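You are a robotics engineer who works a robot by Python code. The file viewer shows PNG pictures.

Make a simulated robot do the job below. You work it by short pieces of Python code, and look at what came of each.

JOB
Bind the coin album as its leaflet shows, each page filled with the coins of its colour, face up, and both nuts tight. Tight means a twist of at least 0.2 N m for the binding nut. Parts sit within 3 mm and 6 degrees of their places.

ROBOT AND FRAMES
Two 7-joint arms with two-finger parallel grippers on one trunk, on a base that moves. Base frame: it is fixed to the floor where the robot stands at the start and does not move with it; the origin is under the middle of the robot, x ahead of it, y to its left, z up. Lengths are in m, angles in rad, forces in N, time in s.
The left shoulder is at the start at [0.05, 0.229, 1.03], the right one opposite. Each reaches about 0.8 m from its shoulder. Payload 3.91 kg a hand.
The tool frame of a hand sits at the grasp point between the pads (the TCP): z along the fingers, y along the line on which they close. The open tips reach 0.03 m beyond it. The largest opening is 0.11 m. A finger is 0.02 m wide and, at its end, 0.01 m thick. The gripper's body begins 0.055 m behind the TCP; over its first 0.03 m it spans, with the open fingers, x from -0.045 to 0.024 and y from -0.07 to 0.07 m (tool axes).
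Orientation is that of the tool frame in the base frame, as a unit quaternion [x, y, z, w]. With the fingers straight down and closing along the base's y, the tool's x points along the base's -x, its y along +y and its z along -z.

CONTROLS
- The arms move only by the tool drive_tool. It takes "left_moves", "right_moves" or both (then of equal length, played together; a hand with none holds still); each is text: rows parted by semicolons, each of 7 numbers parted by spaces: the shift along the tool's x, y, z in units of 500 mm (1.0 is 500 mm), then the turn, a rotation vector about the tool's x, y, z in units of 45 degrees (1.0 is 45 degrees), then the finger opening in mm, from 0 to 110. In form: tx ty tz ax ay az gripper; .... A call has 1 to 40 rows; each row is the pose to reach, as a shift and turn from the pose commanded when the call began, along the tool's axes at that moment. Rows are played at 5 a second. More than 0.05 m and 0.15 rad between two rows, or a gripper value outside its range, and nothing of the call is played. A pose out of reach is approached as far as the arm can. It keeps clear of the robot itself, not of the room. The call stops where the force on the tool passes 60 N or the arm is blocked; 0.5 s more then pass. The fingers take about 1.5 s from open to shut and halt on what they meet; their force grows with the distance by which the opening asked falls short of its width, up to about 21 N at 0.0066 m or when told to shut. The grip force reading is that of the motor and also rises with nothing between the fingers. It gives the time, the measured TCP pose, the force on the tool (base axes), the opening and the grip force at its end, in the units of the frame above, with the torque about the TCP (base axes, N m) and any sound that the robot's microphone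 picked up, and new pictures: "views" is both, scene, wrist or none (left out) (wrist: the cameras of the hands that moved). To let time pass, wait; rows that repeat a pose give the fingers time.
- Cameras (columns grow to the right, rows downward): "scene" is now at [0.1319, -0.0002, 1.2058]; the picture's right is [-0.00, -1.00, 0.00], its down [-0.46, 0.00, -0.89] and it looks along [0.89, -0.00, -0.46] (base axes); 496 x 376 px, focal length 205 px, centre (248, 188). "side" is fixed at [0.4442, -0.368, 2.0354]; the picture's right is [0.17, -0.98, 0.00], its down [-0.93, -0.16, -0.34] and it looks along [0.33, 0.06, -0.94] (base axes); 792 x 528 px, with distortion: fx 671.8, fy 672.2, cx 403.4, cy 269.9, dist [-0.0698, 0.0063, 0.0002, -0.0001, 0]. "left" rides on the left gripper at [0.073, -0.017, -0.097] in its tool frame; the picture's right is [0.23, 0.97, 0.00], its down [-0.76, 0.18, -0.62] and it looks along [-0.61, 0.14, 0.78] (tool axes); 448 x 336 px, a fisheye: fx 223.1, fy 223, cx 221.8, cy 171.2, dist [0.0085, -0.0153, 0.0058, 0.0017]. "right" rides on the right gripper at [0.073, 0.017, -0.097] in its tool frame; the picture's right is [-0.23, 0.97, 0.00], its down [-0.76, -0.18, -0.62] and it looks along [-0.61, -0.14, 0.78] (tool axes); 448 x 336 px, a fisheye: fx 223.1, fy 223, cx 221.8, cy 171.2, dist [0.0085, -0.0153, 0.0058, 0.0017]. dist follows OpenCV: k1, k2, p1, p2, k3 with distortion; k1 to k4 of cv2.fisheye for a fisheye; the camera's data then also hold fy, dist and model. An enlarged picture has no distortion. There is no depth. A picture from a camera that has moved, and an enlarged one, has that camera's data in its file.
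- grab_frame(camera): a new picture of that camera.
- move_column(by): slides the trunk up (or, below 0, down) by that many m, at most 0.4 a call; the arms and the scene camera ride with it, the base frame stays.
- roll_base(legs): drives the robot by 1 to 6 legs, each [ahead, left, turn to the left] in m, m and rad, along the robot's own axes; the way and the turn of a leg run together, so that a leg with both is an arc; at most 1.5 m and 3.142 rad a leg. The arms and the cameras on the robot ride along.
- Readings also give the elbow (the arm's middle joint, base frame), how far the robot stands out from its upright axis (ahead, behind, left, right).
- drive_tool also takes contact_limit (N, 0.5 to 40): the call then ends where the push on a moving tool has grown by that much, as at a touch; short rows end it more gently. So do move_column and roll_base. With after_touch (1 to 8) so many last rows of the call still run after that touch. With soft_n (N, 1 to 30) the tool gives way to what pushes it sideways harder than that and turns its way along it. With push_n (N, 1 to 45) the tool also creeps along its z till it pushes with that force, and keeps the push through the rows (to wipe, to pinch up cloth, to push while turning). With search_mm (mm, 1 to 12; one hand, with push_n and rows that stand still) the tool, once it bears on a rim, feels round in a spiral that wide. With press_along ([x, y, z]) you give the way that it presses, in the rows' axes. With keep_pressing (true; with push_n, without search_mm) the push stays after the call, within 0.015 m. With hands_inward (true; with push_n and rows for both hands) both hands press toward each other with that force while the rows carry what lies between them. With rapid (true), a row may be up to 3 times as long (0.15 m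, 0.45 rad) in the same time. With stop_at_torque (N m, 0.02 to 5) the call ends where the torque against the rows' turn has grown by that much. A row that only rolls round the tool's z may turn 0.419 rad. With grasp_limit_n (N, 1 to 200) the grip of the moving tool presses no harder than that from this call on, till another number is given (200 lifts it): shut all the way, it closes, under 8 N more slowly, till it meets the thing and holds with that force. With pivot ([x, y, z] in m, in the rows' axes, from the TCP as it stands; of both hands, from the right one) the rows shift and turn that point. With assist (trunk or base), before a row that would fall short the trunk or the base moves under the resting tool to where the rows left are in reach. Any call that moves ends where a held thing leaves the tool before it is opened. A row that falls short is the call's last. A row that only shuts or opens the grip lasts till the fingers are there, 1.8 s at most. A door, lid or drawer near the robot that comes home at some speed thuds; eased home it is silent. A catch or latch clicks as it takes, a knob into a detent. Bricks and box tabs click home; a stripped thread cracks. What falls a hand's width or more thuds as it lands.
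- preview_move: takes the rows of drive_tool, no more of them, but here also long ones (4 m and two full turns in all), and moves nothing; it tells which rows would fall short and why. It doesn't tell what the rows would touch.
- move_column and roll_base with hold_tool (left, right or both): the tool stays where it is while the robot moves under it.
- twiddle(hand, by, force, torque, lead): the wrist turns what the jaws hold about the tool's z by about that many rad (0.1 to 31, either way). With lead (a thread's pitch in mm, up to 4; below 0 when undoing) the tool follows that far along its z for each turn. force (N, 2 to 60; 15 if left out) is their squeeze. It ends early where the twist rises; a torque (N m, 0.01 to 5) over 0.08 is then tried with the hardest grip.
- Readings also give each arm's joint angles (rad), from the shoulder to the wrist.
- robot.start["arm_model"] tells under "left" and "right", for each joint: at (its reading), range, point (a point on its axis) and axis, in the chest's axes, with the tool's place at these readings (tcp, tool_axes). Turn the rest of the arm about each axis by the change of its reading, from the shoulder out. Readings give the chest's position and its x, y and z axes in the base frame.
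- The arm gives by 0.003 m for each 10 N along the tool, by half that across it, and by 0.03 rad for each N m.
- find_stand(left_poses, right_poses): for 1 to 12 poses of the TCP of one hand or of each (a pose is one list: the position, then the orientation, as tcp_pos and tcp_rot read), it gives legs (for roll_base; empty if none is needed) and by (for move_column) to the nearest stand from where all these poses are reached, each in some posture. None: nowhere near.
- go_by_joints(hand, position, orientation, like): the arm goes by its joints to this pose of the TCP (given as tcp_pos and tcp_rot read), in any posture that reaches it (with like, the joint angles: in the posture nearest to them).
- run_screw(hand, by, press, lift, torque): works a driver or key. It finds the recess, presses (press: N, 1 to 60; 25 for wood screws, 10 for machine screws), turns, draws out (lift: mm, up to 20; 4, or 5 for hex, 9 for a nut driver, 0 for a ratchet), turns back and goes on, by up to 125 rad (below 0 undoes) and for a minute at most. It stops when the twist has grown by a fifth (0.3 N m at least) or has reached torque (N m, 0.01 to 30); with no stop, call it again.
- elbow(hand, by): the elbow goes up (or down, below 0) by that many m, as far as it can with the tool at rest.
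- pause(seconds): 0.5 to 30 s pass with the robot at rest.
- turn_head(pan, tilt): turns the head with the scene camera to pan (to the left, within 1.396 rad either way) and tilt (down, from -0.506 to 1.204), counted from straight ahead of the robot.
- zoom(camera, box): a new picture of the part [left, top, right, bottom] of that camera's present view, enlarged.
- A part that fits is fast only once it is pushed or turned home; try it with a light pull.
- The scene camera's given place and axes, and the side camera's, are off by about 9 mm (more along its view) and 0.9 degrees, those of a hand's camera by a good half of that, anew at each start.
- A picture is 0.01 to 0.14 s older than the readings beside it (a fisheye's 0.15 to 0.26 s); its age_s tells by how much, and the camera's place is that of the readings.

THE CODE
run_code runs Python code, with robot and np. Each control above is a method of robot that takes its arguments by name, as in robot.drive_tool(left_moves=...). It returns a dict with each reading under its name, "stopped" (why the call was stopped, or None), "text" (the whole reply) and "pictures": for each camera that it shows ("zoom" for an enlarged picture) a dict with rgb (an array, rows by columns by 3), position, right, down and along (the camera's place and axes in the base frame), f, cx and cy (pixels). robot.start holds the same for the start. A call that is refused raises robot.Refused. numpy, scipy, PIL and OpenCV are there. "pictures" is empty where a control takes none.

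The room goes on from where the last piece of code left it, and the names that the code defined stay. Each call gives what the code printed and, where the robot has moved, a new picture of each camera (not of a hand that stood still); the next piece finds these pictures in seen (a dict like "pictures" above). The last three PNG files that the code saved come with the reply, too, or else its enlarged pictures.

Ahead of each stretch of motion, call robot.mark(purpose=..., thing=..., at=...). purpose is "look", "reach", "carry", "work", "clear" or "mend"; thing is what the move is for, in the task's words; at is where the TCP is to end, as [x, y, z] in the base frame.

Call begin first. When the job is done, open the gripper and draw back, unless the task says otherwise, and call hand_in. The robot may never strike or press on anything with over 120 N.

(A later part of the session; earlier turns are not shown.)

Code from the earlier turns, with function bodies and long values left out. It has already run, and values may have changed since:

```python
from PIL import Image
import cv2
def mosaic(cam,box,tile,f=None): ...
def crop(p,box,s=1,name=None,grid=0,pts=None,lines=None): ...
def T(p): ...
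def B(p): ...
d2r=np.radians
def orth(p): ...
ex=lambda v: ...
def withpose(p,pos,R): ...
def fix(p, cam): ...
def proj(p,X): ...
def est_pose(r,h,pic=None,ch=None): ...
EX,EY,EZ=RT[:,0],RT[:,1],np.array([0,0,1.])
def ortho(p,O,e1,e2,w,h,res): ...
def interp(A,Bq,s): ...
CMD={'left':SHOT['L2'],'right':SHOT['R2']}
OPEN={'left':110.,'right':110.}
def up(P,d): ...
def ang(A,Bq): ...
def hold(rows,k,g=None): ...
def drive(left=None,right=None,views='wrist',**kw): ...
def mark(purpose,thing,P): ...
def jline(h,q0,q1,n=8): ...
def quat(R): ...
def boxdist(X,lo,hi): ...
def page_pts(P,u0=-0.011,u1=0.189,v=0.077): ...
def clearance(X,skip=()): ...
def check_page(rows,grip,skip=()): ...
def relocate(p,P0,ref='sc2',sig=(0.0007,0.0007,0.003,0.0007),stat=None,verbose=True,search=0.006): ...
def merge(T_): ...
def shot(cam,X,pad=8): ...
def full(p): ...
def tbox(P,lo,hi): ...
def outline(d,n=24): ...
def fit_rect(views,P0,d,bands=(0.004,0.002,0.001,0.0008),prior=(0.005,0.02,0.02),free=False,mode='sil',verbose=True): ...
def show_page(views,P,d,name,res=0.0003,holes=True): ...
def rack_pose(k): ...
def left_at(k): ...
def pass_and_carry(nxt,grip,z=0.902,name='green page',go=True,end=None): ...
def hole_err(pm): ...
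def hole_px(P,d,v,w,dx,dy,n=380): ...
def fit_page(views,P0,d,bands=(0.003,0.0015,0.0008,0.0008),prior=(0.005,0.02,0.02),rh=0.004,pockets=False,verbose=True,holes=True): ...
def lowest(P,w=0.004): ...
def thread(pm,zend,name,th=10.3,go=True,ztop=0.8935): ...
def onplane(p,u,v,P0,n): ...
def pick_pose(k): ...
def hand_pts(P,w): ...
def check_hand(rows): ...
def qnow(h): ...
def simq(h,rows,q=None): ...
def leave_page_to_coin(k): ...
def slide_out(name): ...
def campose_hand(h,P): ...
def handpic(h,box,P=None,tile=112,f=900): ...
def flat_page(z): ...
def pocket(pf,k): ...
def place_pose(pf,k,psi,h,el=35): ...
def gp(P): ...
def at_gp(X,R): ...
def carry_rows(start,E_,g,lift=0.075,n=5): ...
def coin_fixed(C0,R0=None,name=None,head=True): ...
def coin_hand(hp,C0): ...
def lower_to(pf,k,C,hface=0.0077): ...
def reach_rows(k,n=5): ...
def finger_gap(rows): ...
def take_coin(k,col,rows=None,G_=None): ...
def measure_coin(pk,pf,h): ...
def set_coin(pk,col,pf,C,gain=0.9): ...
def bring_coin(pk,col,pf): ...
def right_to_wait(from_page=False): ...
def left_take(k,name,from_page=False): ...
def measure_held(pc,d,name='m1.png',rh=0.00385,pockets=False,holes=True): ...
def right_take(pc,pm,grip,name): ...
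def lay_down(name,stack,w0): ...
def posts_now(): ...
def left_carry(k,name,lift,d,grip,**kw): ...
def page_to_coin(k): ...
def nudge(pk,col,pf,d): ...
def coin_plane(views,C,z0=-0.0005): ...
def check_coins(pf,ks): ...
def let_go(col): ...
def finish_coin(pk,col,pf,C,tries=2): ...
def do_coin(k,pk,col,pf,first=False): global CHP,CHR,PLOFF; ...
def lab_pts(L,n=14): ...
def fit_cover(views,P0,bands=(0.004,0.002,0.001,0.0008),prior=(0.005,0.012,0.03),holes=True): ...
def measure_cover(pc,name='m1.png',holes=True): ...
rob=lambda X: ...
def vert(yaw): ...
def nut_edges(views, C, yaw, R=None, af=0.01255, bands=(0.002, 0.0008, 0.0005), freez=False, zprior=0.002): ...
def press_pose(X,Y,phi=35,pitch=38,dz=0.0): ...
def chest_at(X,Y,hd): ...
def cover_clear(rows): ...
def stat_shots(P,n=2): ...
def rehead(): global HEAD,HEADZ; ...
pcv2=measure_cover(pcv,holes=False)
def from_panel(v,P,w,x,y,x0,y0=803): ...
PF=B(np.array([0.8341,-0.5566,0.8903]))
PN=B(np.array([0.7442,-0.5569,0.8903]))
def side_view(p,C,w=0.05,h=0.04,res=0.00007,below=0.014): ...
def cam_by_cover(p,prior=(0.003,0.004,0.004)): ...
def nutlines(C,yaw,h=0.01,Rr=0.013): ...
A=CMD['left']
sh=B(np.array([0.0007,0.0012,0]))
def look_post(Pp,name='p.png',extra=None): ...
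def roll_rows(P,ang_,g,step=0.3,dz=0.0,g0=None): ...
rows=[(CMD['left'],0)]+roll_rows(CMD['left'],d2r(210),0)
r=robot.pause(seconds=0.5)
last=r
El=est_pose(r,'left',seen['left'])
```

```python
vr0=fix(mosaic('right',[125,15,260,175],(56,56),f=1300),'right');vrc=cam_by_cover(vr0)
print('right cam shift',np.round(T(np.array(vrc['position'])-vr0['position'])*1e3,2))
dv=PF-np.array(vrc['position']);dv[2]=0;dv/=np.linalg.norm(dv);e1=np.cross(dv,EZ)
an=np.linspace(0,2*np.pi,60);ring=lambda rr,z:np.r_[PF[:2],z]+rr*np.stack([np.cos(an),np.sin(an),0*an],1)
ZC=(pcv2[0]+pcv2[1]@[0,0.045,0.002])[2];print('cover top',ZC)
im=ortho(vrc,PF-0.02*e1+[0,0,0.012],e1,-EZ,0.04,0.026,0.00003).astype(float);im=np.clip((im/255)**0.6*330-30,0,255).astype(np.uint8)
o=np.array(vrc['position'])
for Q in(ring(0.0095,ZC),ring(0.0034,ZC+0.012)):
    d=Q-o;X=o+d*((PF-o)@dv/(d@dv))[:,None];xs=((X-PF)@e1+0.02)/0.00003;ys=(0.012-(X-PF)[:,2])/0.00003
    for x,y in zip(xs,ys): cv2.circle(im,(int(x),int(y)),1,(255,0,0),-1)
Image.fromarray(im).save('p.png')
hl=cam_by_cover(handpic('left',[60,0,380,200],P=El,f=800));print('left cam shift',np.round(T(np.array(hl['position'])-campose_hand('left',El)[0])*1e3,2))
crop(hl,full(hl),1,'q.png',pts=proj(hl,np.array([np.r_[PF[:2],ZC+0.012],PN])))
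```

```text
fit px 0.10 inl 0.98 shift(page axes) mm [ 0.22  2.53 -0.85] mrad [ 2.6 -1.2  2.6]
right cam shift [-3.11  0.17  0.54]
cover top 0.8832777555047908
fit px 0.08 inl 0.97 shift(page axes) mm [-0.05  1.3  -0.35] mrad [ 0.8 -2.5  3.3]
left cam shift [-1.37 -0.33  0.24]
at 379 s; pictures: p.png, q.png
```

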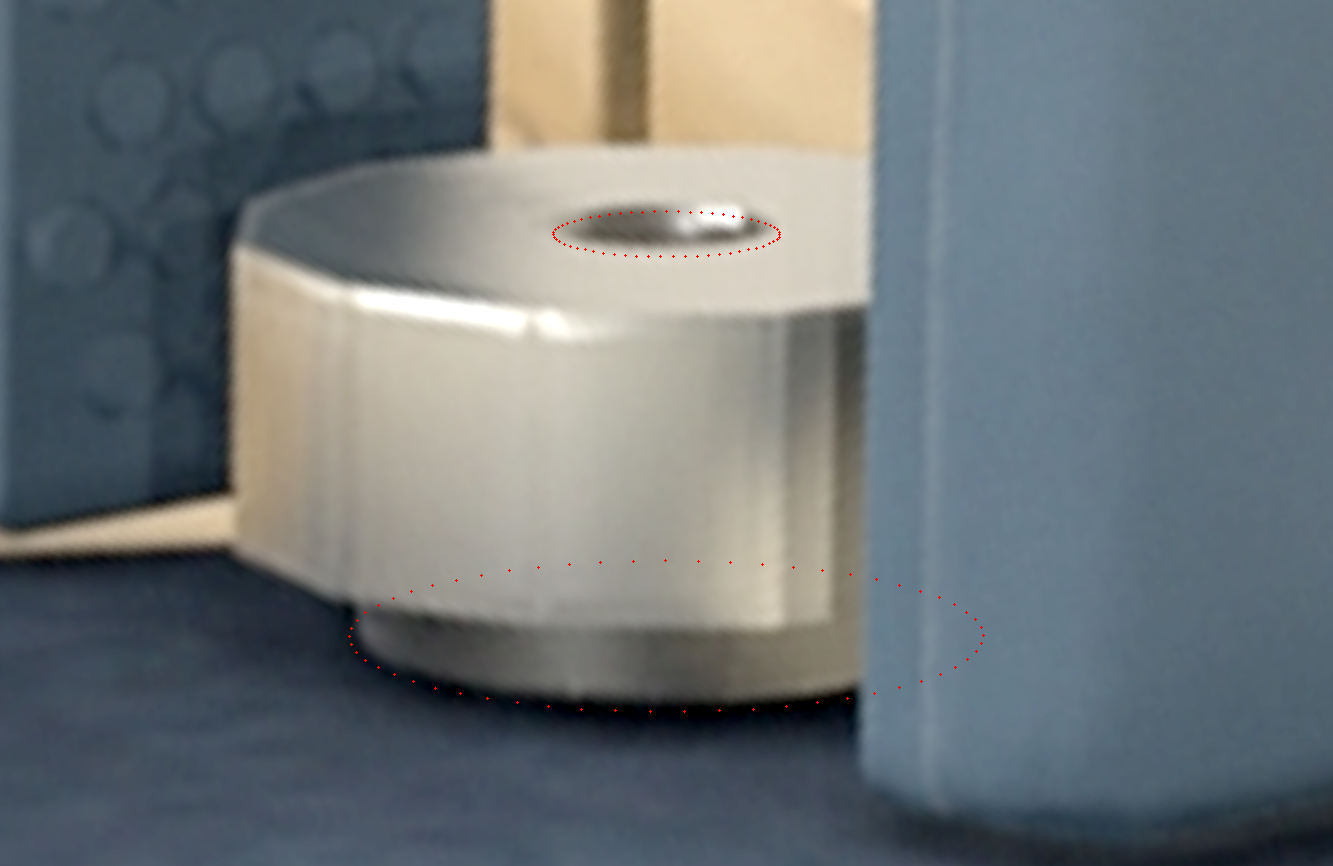

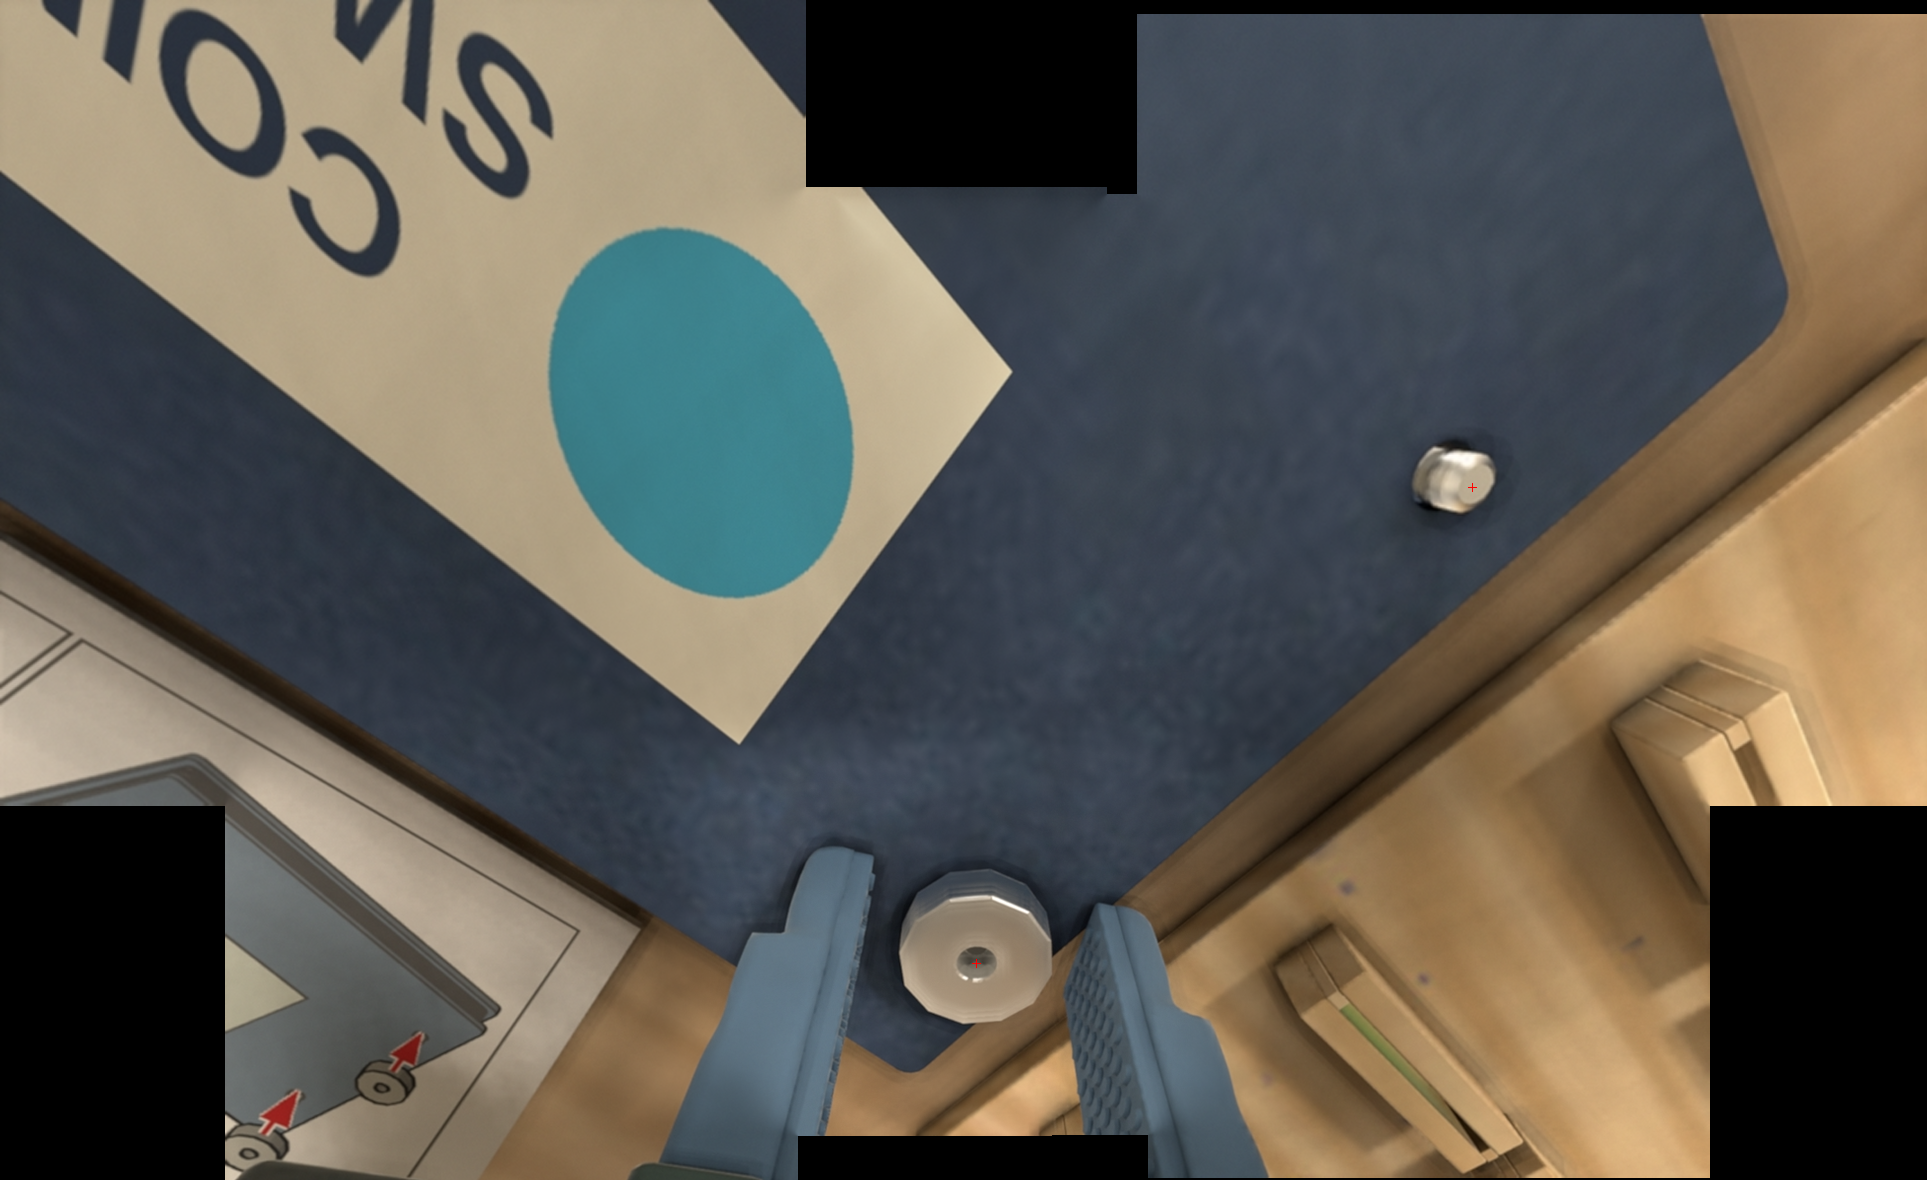

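```python
Cn,yn=nut_edges([hl],np.r_[PF[:2],ZC+0.0122],d2r(13.4+0),af=0.0124)
fy=np.degrees(yn)-13.4;yaw=fy+30*np.round((-60-fy)/30);print('grip yaw',yaw)
CMD['right']=est_pose(last,'right');A=CMD['right'];dn=[float(v) for v in A[1].T@[0,0,-1]]
mark('work','album (hold it down)',A);r=drive(right=[(A,0)]*3,push_n=10,press_along=dn,keep_pressing=True,views='none')
act=El[0]+(np.array(hl['position'])-campose_hand('left',El)[0]);CMD['left']=El;OPEN['left']=37.6
G=(np.r_[(El[0]+PF-act)[:2],El[0][2]+0.0025],vert(yaw))
S0=(G[0],vert(-150.5));rows=[(interp(El,S0,1.0),36.)]+roll_rows(S0,-d2r(yaw+150.5),34.,step=0.38);rows=hold(rows,1,0)
print(np.round(simq('left',rows)[-1],2),ang(rows[-1][0][1],G[1]))
mark('work','binding nut 1',G);r=drive(left=rows,views='none');print(r['left_wrist_torque'])
```

```text
nut [ 0.834  -0.5568  0.8955] flat yaw -13.1 across flats 25.31 res mm 0.04
grip yaw -73.11822459716176
right: at [ 0.7538 -0.737   0.9084] off mm [-0.   1.  -0.2] mrad [ 4.9 -3.9  0.6] F [-1.  -1.   9.3] w 0.0001 grip 16.1 q [ 1.37  0.48 -1.71  1.16 -0.72  0.71  0.32] elbow [ 0.4  -0.95  1.1 ]
t 380.1 stopped None chest [0.3254, -0.4389, 1.1616] []
[ 1.43  0.38 -1.49  1.   -1.69  1.53 -0.3   0.  ] 2.3488793929189526e-16
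left: at [ 0.8348 -0.5563  0.918 ] off mm [-0.7 -0.1  1.5] mrad [ 1.  -4.1  2. ] F [-1.2 -0.5 -0.2] w 0.0245 grip 21.0 q [ 1.44  0.38 -1.49  1.   -1.7   1.52 -0.3 ] elbow [ 0.65 -0.32  1.12]
t 382.2 stopped None chest [0.3253, -0.4389, 1.1615] []
[-0.01, 0.01, 0.04]
at 382 s; pictures: scene, left, side
```

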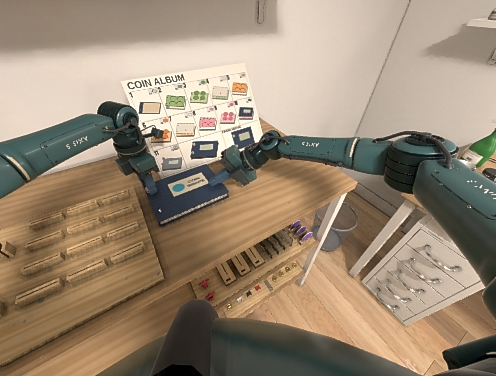

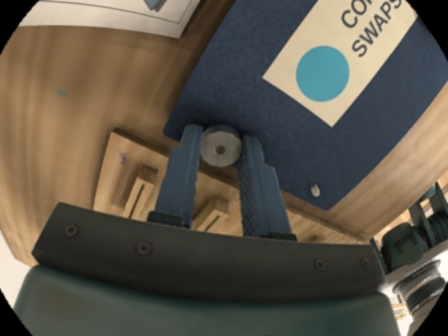

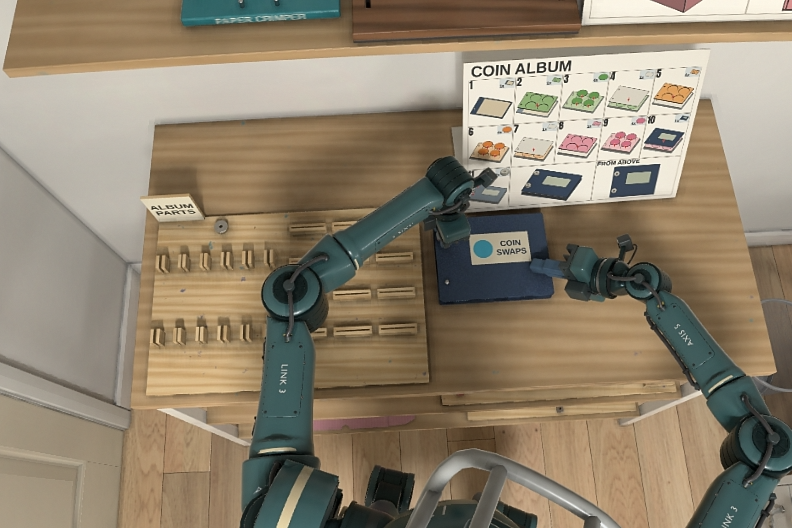

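```python
def nut_yaw(Pp,guess):
    E=est_pose(last,'left');hp=handpic('left',[164,94,276,206],P=E)
    C,y=nut_edges([hp],np.r_[E[0][:2],ZC+0.0122],d2r(13.4+guess),af=0.0125)
    return np.degrees(y)-13.4,np.degrees(np.arctan2(*T(E[1][:,0])[[1,0]]))
print(nut_yaw(PF,-13))
A=CMD['left'];rows=roll_rows(A,2.4,0,step=0.065,dz=-0.0004);print(len(rows))
mark('work','binding nut 1',A);r=drive(left=rows,stop_at_torque=0.28,views='none');print(r['left_wrist_torque'],r['right_wrist_torque'],r['right_wrist_force'])
```

```text
nut [ 0.8348 -0.5564  0.8955] flat yaw -12.3 across flats 25.46 res mm 0.04
(np.float64(-12.250789415346667), np.float64(-73.00285525317463))
38
left: at [ 0.8345 -0.5569  0.9174] off mm [-0.9 -0.6  1.3] mrad [-3.1 -1.7  0.6] F [ 2.2 -1.7  0.4] w 0.0232 grip 21.3 q [ 1.46  0.38 -1.54  1.   -1.65  1.5  -2.7 ] elbow [ 0.65 -0.32  1.13]
t 390.1 stopped None chest [0.3255, -0.439, 1.1615] []
[0.03, 0.0, 0.01] [0.2, 0.02, 0.09] [-0.4, 0.3, 10.7]
at 390 s; pictures: scene, left, side, 1271_zoom.png, 1272_zoom.png, 1273_zoom.png
```

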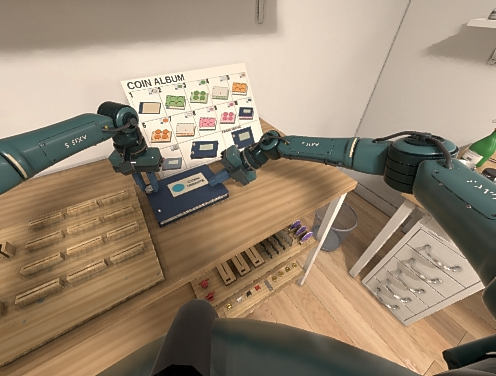

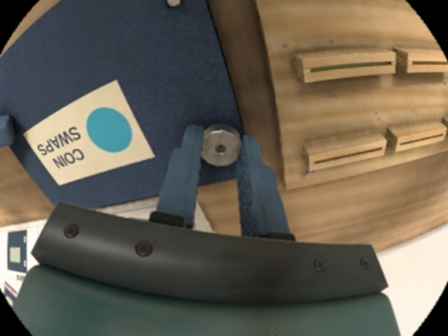

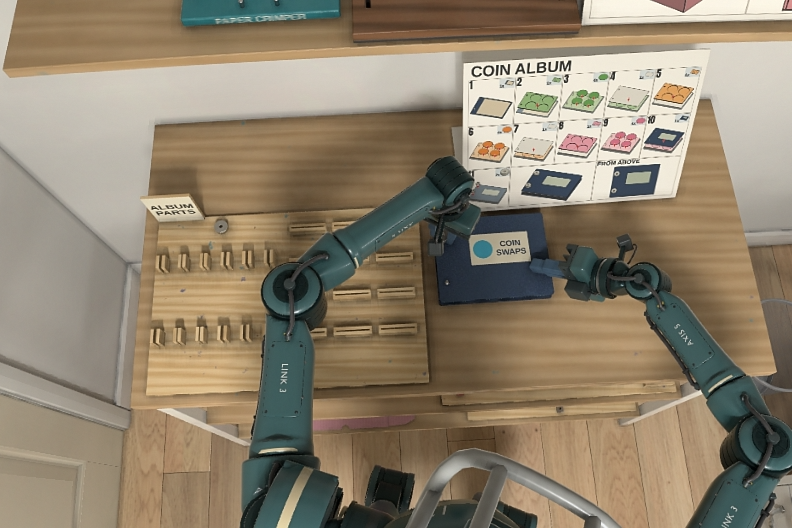

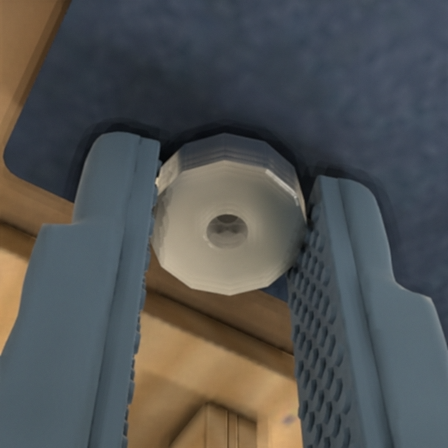

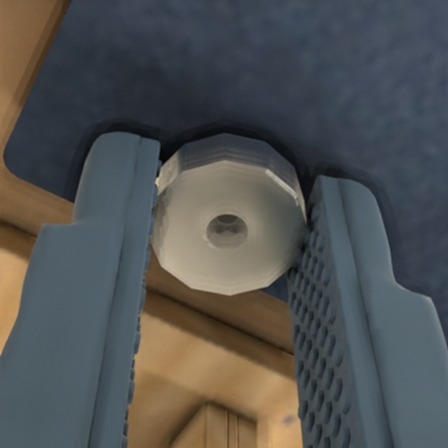

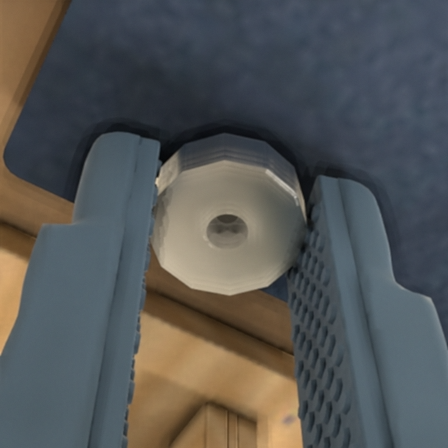

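```python
print(nut_yaw(PF,-12.3-137.5))
def gap_view(Pp,name='p.png'):
    vr0=fix(mosaic('right',[125,15,260,200],(56,56),f=1300),'right');vrc=cam_by_cover(vr0)
    dv=Pp-np.array(vrc['position']);dv[2]=0;dv/=np.linalg.norm(dv);e1=np.cross(dv,EZ)
    an=np.linspace(0,2*np.pi,60);ring=lambda rr,z:np.r_[Pp[:2],z]+rr*np.stack([np.cos(an),np.sin(an),0*an],1)
    im=ortho(vrc,Pp-0.02*e1+[0,0,0.012],e1,-EZ,0.04,0.026,0.00003).astype(float);im=np.clip((im/255)**0.6*330-30,0,255).astype(np.uint8)
    o=np.array(vrc['position'])
    for Q in(ring(0.0095,ZC),ring(0.0034,ZC+0.012)):
        d=Q-o;X=o+d*((Pp-o)@dv/(d@dv))[:,None];xs=((X-Pp)@e1+0.02)/0.00003;ys=(0.012-(X-Pp)[:,2])/0.00003
        for x,y in zip(xs,ys): cv2.circle(im,(int(x),int(y)),1,(255,0,0),-1)
    Image.fromarray(im).save(name);return vrc
vrc=gap_view(PF,'g.png');vh,vr=look_post(PF)
```

```text
nut [ 0.8337 -0.5566  0.8955] flat yaw -157.2 across flats 25.4 res mm 0.02
(np.float64(-157.17705479530989), np.float64(149.40602088574272))
fit px 0.13 inl 0.98 shift(page axes) mm [-0.48  0.9   0.31] mrad [ 4.5 -0.7  9.1]
relocate 48 shift mm [-0.52 -0.13  0.55] mrad [ 0.03 -0.14  0.04] px 0.04
at 390 s; pictures: g.png, p.png
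```

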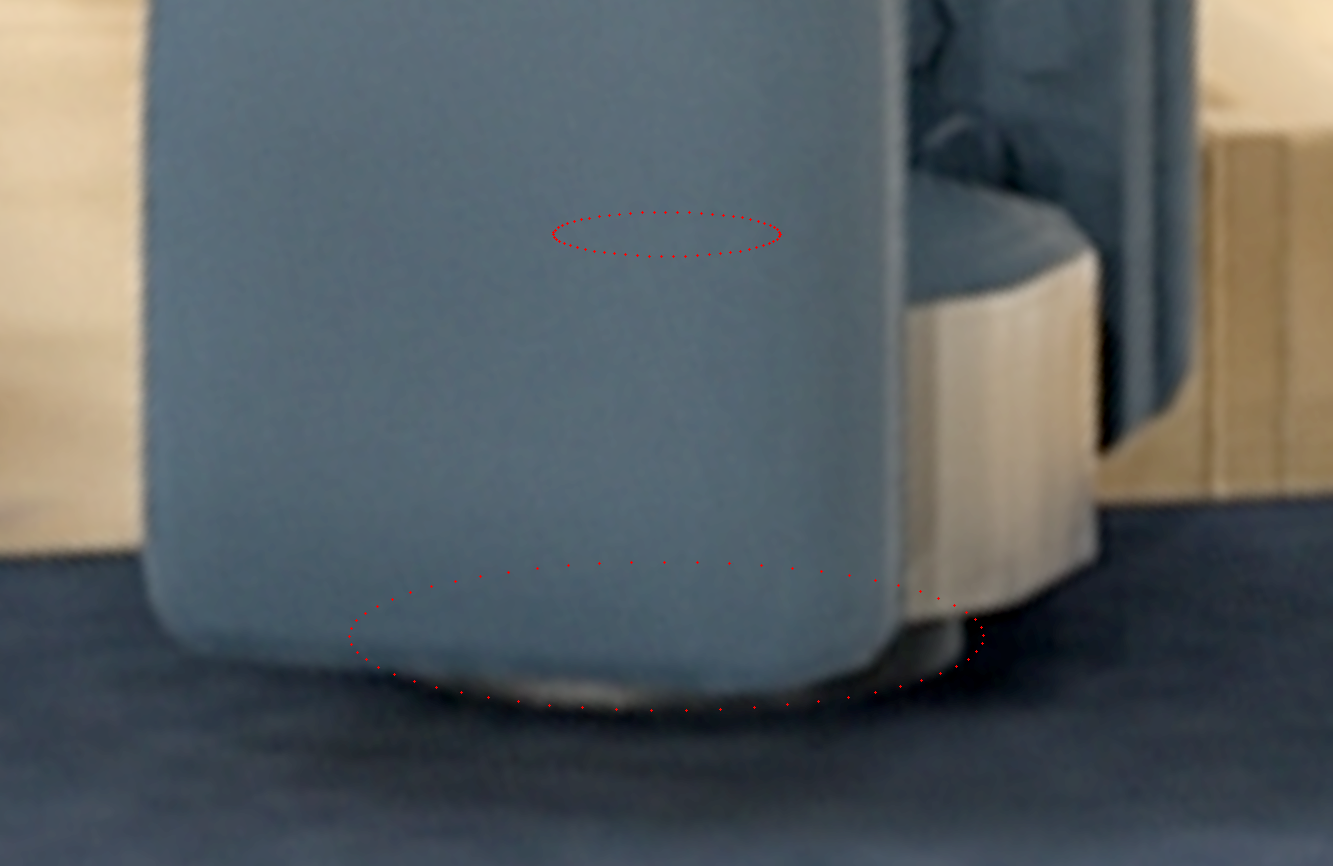

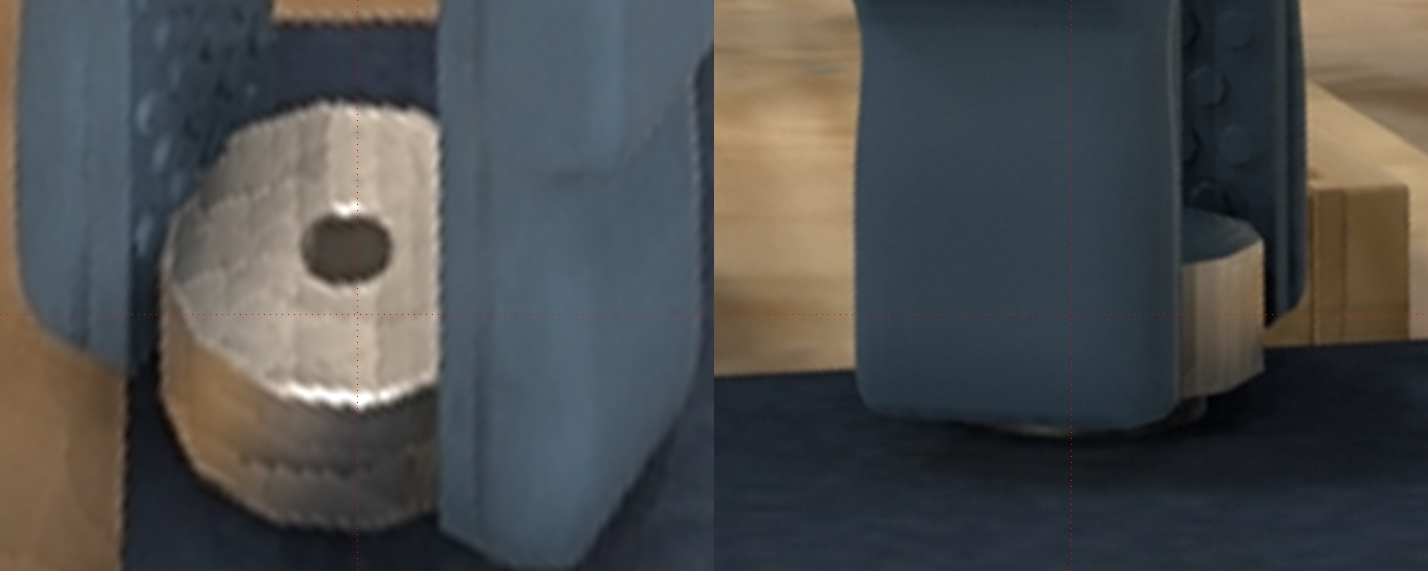

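```python
A=CMD['left'];A2=(A[0]+B(np.array([0.0003,-0.0002,0])),A[1])
rows=[(A,28.),(A2,33.)]+roll_rows(A2,-d2r(137),33.,step=0.4);rows=hold(rows,1,0)
mark('work','binding nut 1',A2);r=drive(left=rows,views='none');print(r['left_wrist_torque'])
A=CMD['left'];rows=roll_rows(A,2.4,0,step=0.065,dz=-0.0003)
r=drive(left=rows,stop_at_torque=0.28,views='none');print(r['left_wrist_torque'],r['right_wrist_torque'],r['right_wrist_force'])
```

```text
left: at [ 0.8342 -0.5569  0.9177] off mm [-1.6 -0.4  1.6] mrad [0.3 2.4 1.7] F [-2.7 -0.4 -0.5] w 0.0232 grip 21.1 q [ 1.43  0.38 -1.49  0.99 -1.69  1.53 -0.31] elbow [ 0.65 -0.32  1.12]
t 393.2 stopped None chest [0.3252, -0.4389, 1.1614] []
[-0.04, 0.05, -0.01]
left: at [ 0.8343 -0.5562  0.9175] off mm [-1.5  0.3  1.7] mrad [1.6 0.2 0.3] F [-2.3 -0.2  1. ] w 0.0232 grip 21.4 q [ 1.46  0.38 -1.54  1.   -1.65  1.5  -2.71] elbow [ 0.65 -0.32  1.13]
t 401.1 stopped None chest [0.3252, -0.4388, 1.1615] []
[0.04, 0.02, 0.09] [0.19, -0.03, -0.03] [0.1, 0.4, 8.9]
at 401 s; pictures: scene, side
```

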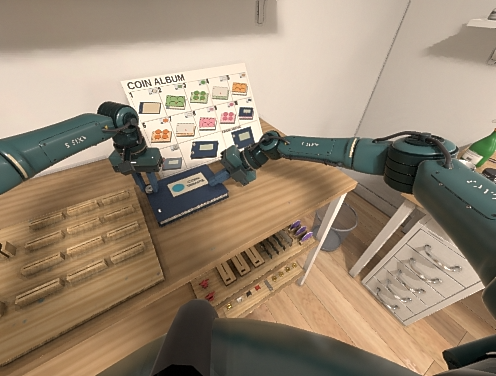

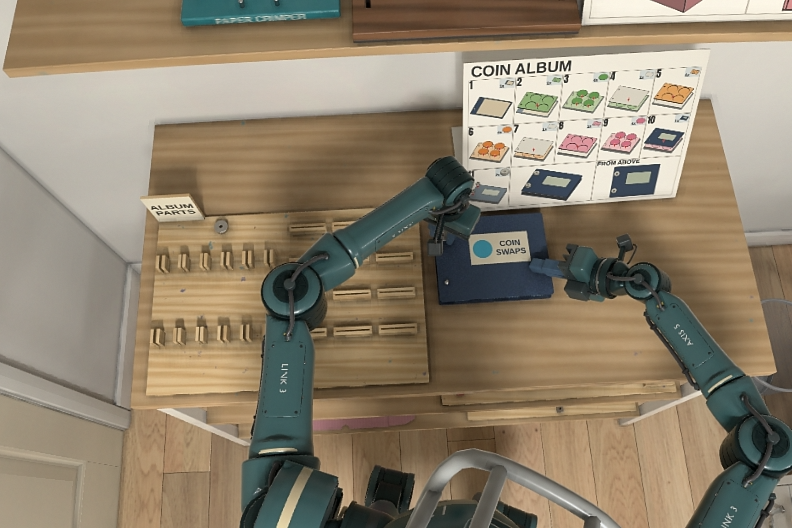

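```python
print(nut_yaw(PF,-157));vrc=gap_view(PF,'g.png')
A=CMD['left'];A2=(A[0]+B(np.array([-0.0004,0.0,0])),A[1])
rows=[(A,28.),(A2,33.)]+roll_rows(A2,-d2r(120),33.,step=0.4);rows=hold(rows,1,0)
mark('work','binding nut 1',A2);r=drive(left=rows,views='none');print(r['left_wrist_torque'])
A=CMD['left'];rows=roll_rows(A,2.09,0,step=0.055,dz=-0.0002);print(len(rows))
r=drive(left=rows,stop_at_torque=0.28,views='none');print(r['left_wrist_torque'],r['right_wrist_torque'],r['right_wrist_force'])
```

```text
nut [ 0.8346 -0.5566  0.8955] flat yaw -146.1 across flats 25.29 res mm 0.06
(np.float64(-146.14445273947877), np.float64(148.88086658212686))
fit px 0.05 inl 0.97 shift(page axes) mm [-6.34  2.28 -2.03] mrad [ 0.4 -2.1  5.2]
left: at [ 0.8354 -0.5551  0.9148] off mm [ 0.   1.4 -1. ] mrad [-0.4  4.9  3.7] F [-1.1  0.6  0.6] w 0.0244 grip 21.5 q [ 1.43  0.38 -1.5   0.99 -1.69  1.52 -0.62] elbow [ 0.65 -0.32  1.12]
t 404.6 stopped None chest [0.3254, -0.4387, 1.1614] []
[-0.01, -0.01, 0.02]
39
left: at [ 0.835  -0.5568  0.9164] off mm [-0.4 -0.3  0.8] mrad [-1.8  0.5  8.2] F [-1.5 -0.6  0.3] w 0.0246 grip 20.9 q [ 1.46  0.38 -1.54  0.99 -1.65  1.5  -2.7 ] elbow [ 0.65 -0.32  1.13]
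t 413.0 stopped None chest [0.3255, -0.4387, 1.1615] []
[-0.02, 0.04, 0.14] [0.24, -0.03, 0.0] [0.5, 0.8, 10.3]
at 413 s; pictures: scene, side, g.png
```

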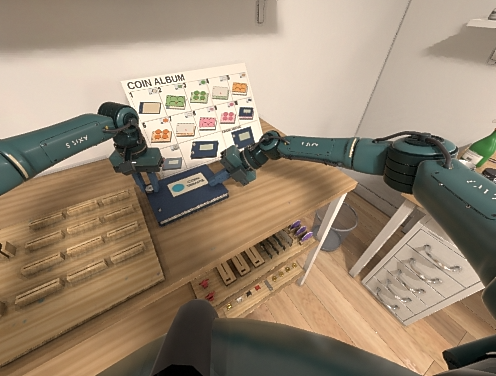

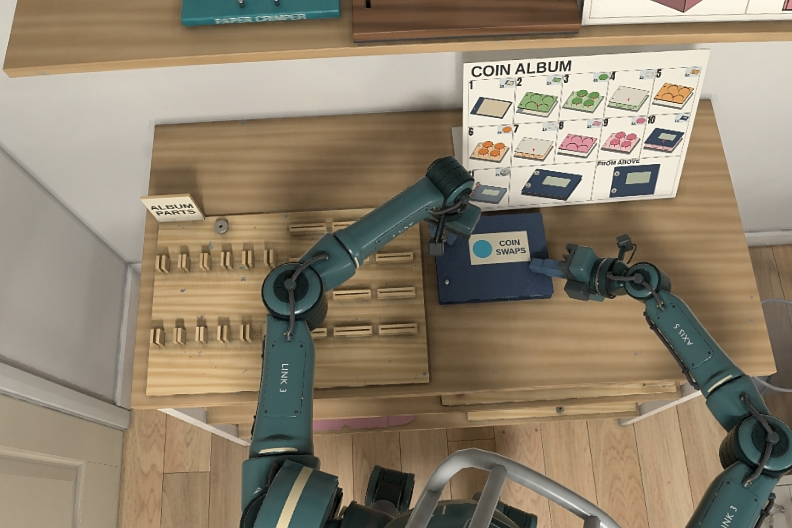

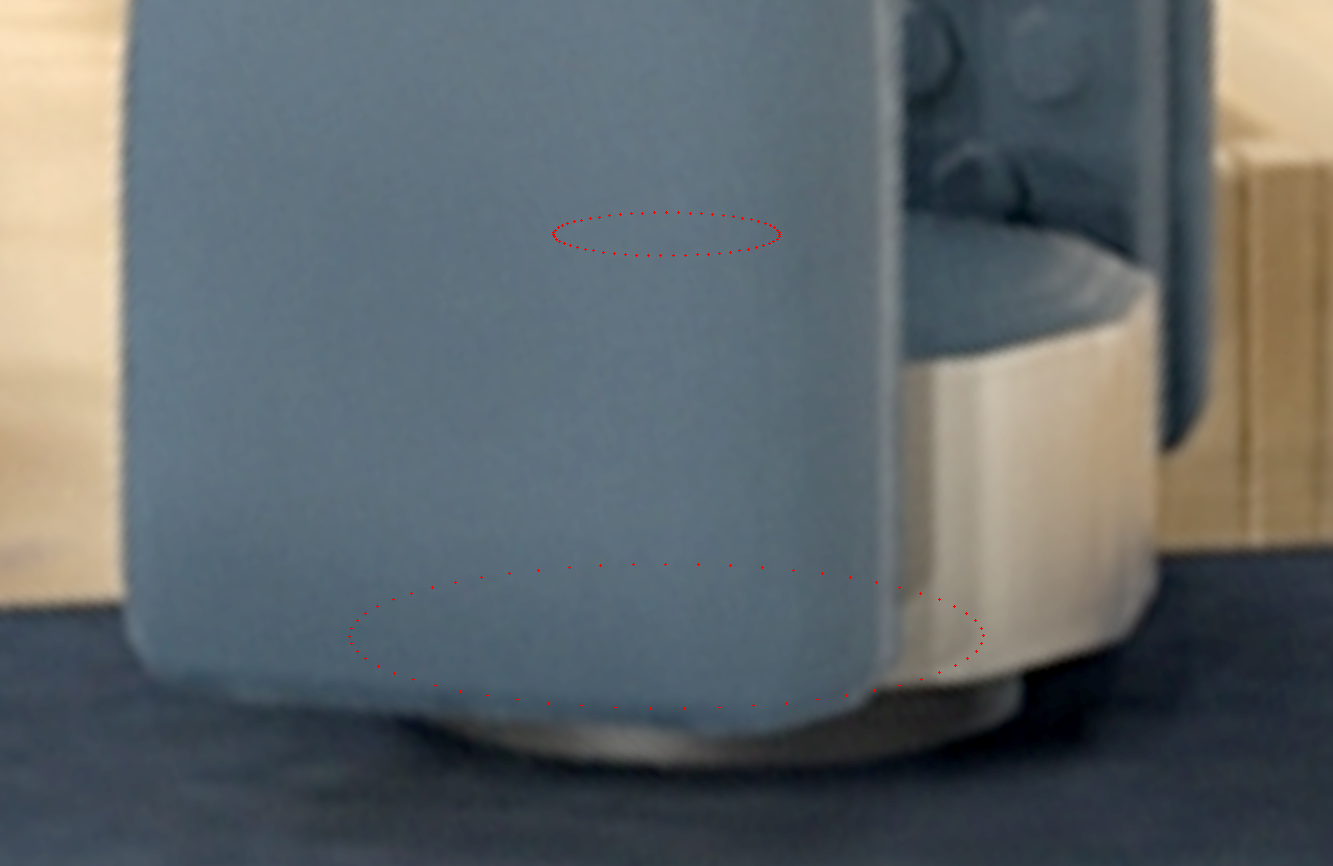

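```python
print(nut_yaw(PF,-146))
vr_prev=vrc;vr_new=fix(mosaic('right',[125,15,260,200],(56,56),f=1300),'right')
ims=[]
for p in(vr_prev,vr_new):
    q=withpose(p,np.array(vr_new['position']),orth(vr_new));dv=PF-np.array(q['position']);dv[2]=0;dv/=np.linalg.norm(dv);e1=np.cross(dv,EZ)
    im=ortho(q,PF-0.02*e1+[0,0,0.012],e1,-EZ,0.05,0.024,0.00004).astype(float);ims.append(np.clip((im/255)**0.6*330-30,0,255).astype(np.uint8))
Image.fromarray(np.concatenate(ims,0)).save('g.png')
z=robot.zoom(camera='left',box=[184,112,260,188])['pictures']['zoom'];crop(z,full(z),2,'q.png')
```

```text
nut [ 0.8351 -0.5572  0.8955] flat yaw -135.2 across flats 25.18 res mm 0.03
(np.float64(-135.20194802423165), np.float64(149.58172405349603))
at 413 s; pictures: g.png, q.png
```

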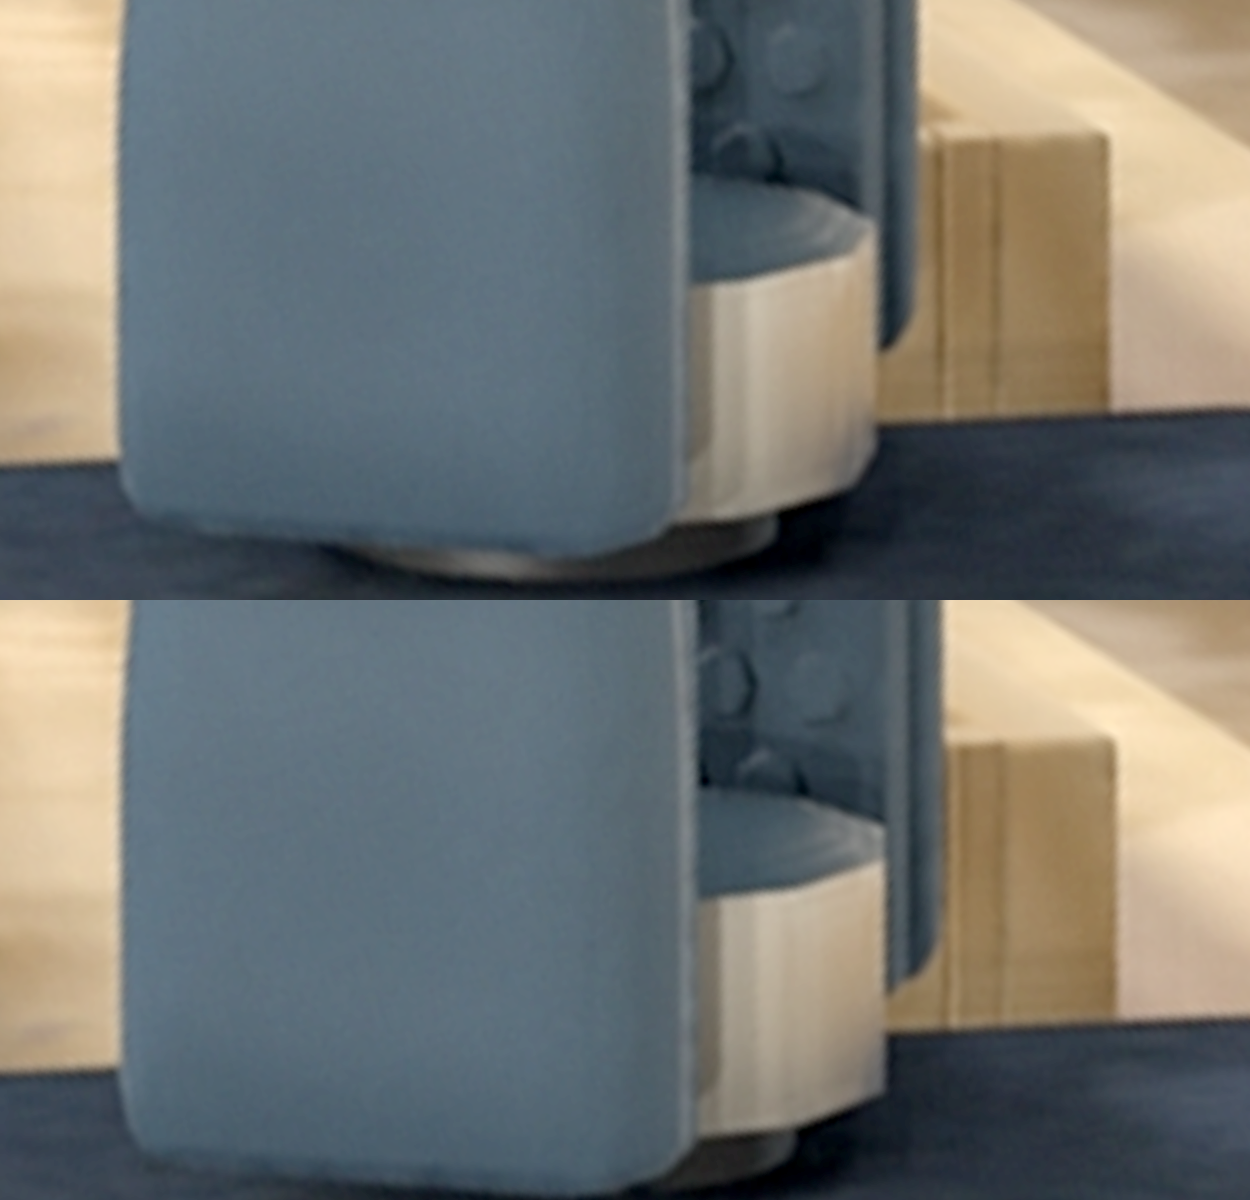

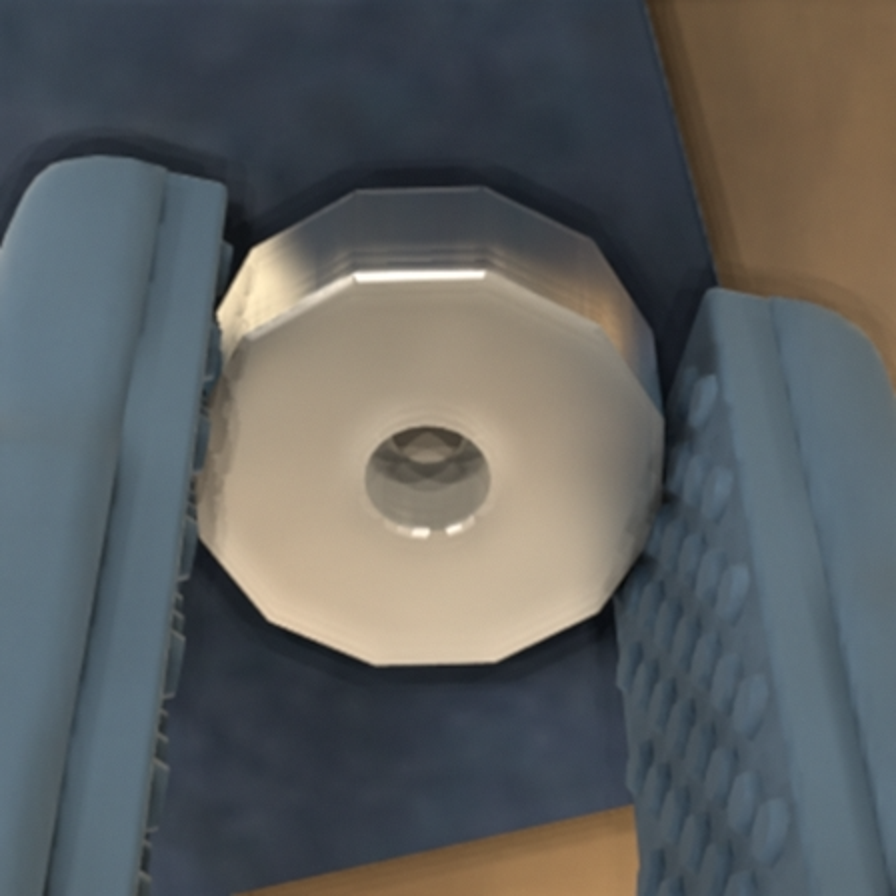

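```python
A=CMD['left'];A2=(A[0]+[0,0,0.0006],A[1]);vr_prev=vr_new
rows=[(A,29.),(A2,33.)]+roll_rows(A2,-d2r(203.7),33.,step=0.41);rows=hold(rows,1,0)
mark('work','binding nut 1',A2);r=drive(left=rows,views='none');print(r['left_wrist_torque']);print(nut_yaw(PF,-135.2))
A=CMD['left'];rows=roll_rows(A,d2r(203.7),0,step=0.1,dz=-0.0004);print(len(rows))
r=drive(left=rows,stop_at_torque=0.28,views='none');print(r['left_wrist_torque'],r['right_wrist_torque'],r['right_wrist_force']);print(nut_yaw(PF,-135.2))
def compare(Pp,pa,name='g.png'):
    pb=fix(mosaic('right',[125,15,260,200],(56,56),f=1300),'right');ims=[]
    for p in(pa,pb):
        q=withpose(p,np.array(pb['position']),orth(pb));dv=Pp-np.array(q['position']);dv[2]=0;dv/=np.linalg.norm(dv);e1=np.cross(dv,EZ)
        im=ortho(q,Pp-0.02*e1+[0,0,0.010],e1,-EZ,0.05,0.024,0.00004).astype(float);ims.append(np.clip((im/255)**0.6*330-30,0,255).astype(np.uint8))
    Image.fromarray(np.concatenate(ims,0)).save(name);return pb
vr_new=compare(PF,vr_prev)
```

```text
left: at [ 0.8343 -0.5573  0.9184] off mm [-1.1 -0.8  2.3] mrad [-1.8  1.7  2.7] F [-1.6 -0.   0.2] w 0.0232 grip 21.5 q [ 1.42  0.38 -1.45  1.   -1.72  1.55  0.85] elbow [ 0.65 -0.32  1.12]
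t 416.3 stopped None chest [0.3254, -0.4388, 1.1614] []
[-0.05, -0.04, 0.06]
nut [ 0.8352 -0.5572  0.8955] flat yaw -134.4 across flats 24.31 res mm 0.07
(np.float64(-134.41335715961762), np.float64(-7.031699160440833))
37
left: at [ 0.8359 -0.5568  0.9183] off mm [ 0.5 -0.4  2.5] mrad [-6.2  1.2  4.4] F [-1.  -1.5  1. ] w 0.0232 grip 21.0 q [ 1.46  0.38 -1.54  0.99 -1.65  1.5  -2.7 ] elbow [ 0.65 -0.32  1.13]
t 425.6 stopped None chest [0.3253, -0.439, 1.1615] []
[-0.04, 0.01, 0.14] [0.19, -0.04, -0.01] [-0.1, 1.6, 9.8]
nut [ 0.8365 -0.5575  0.8955] flat yaw -147.2 across flats 25.26 res mm 0.02
(np.float64(-147.16055547636876), np.float64(149.36372745968418))
at 426 s; pictures: scene, side, g.png
```

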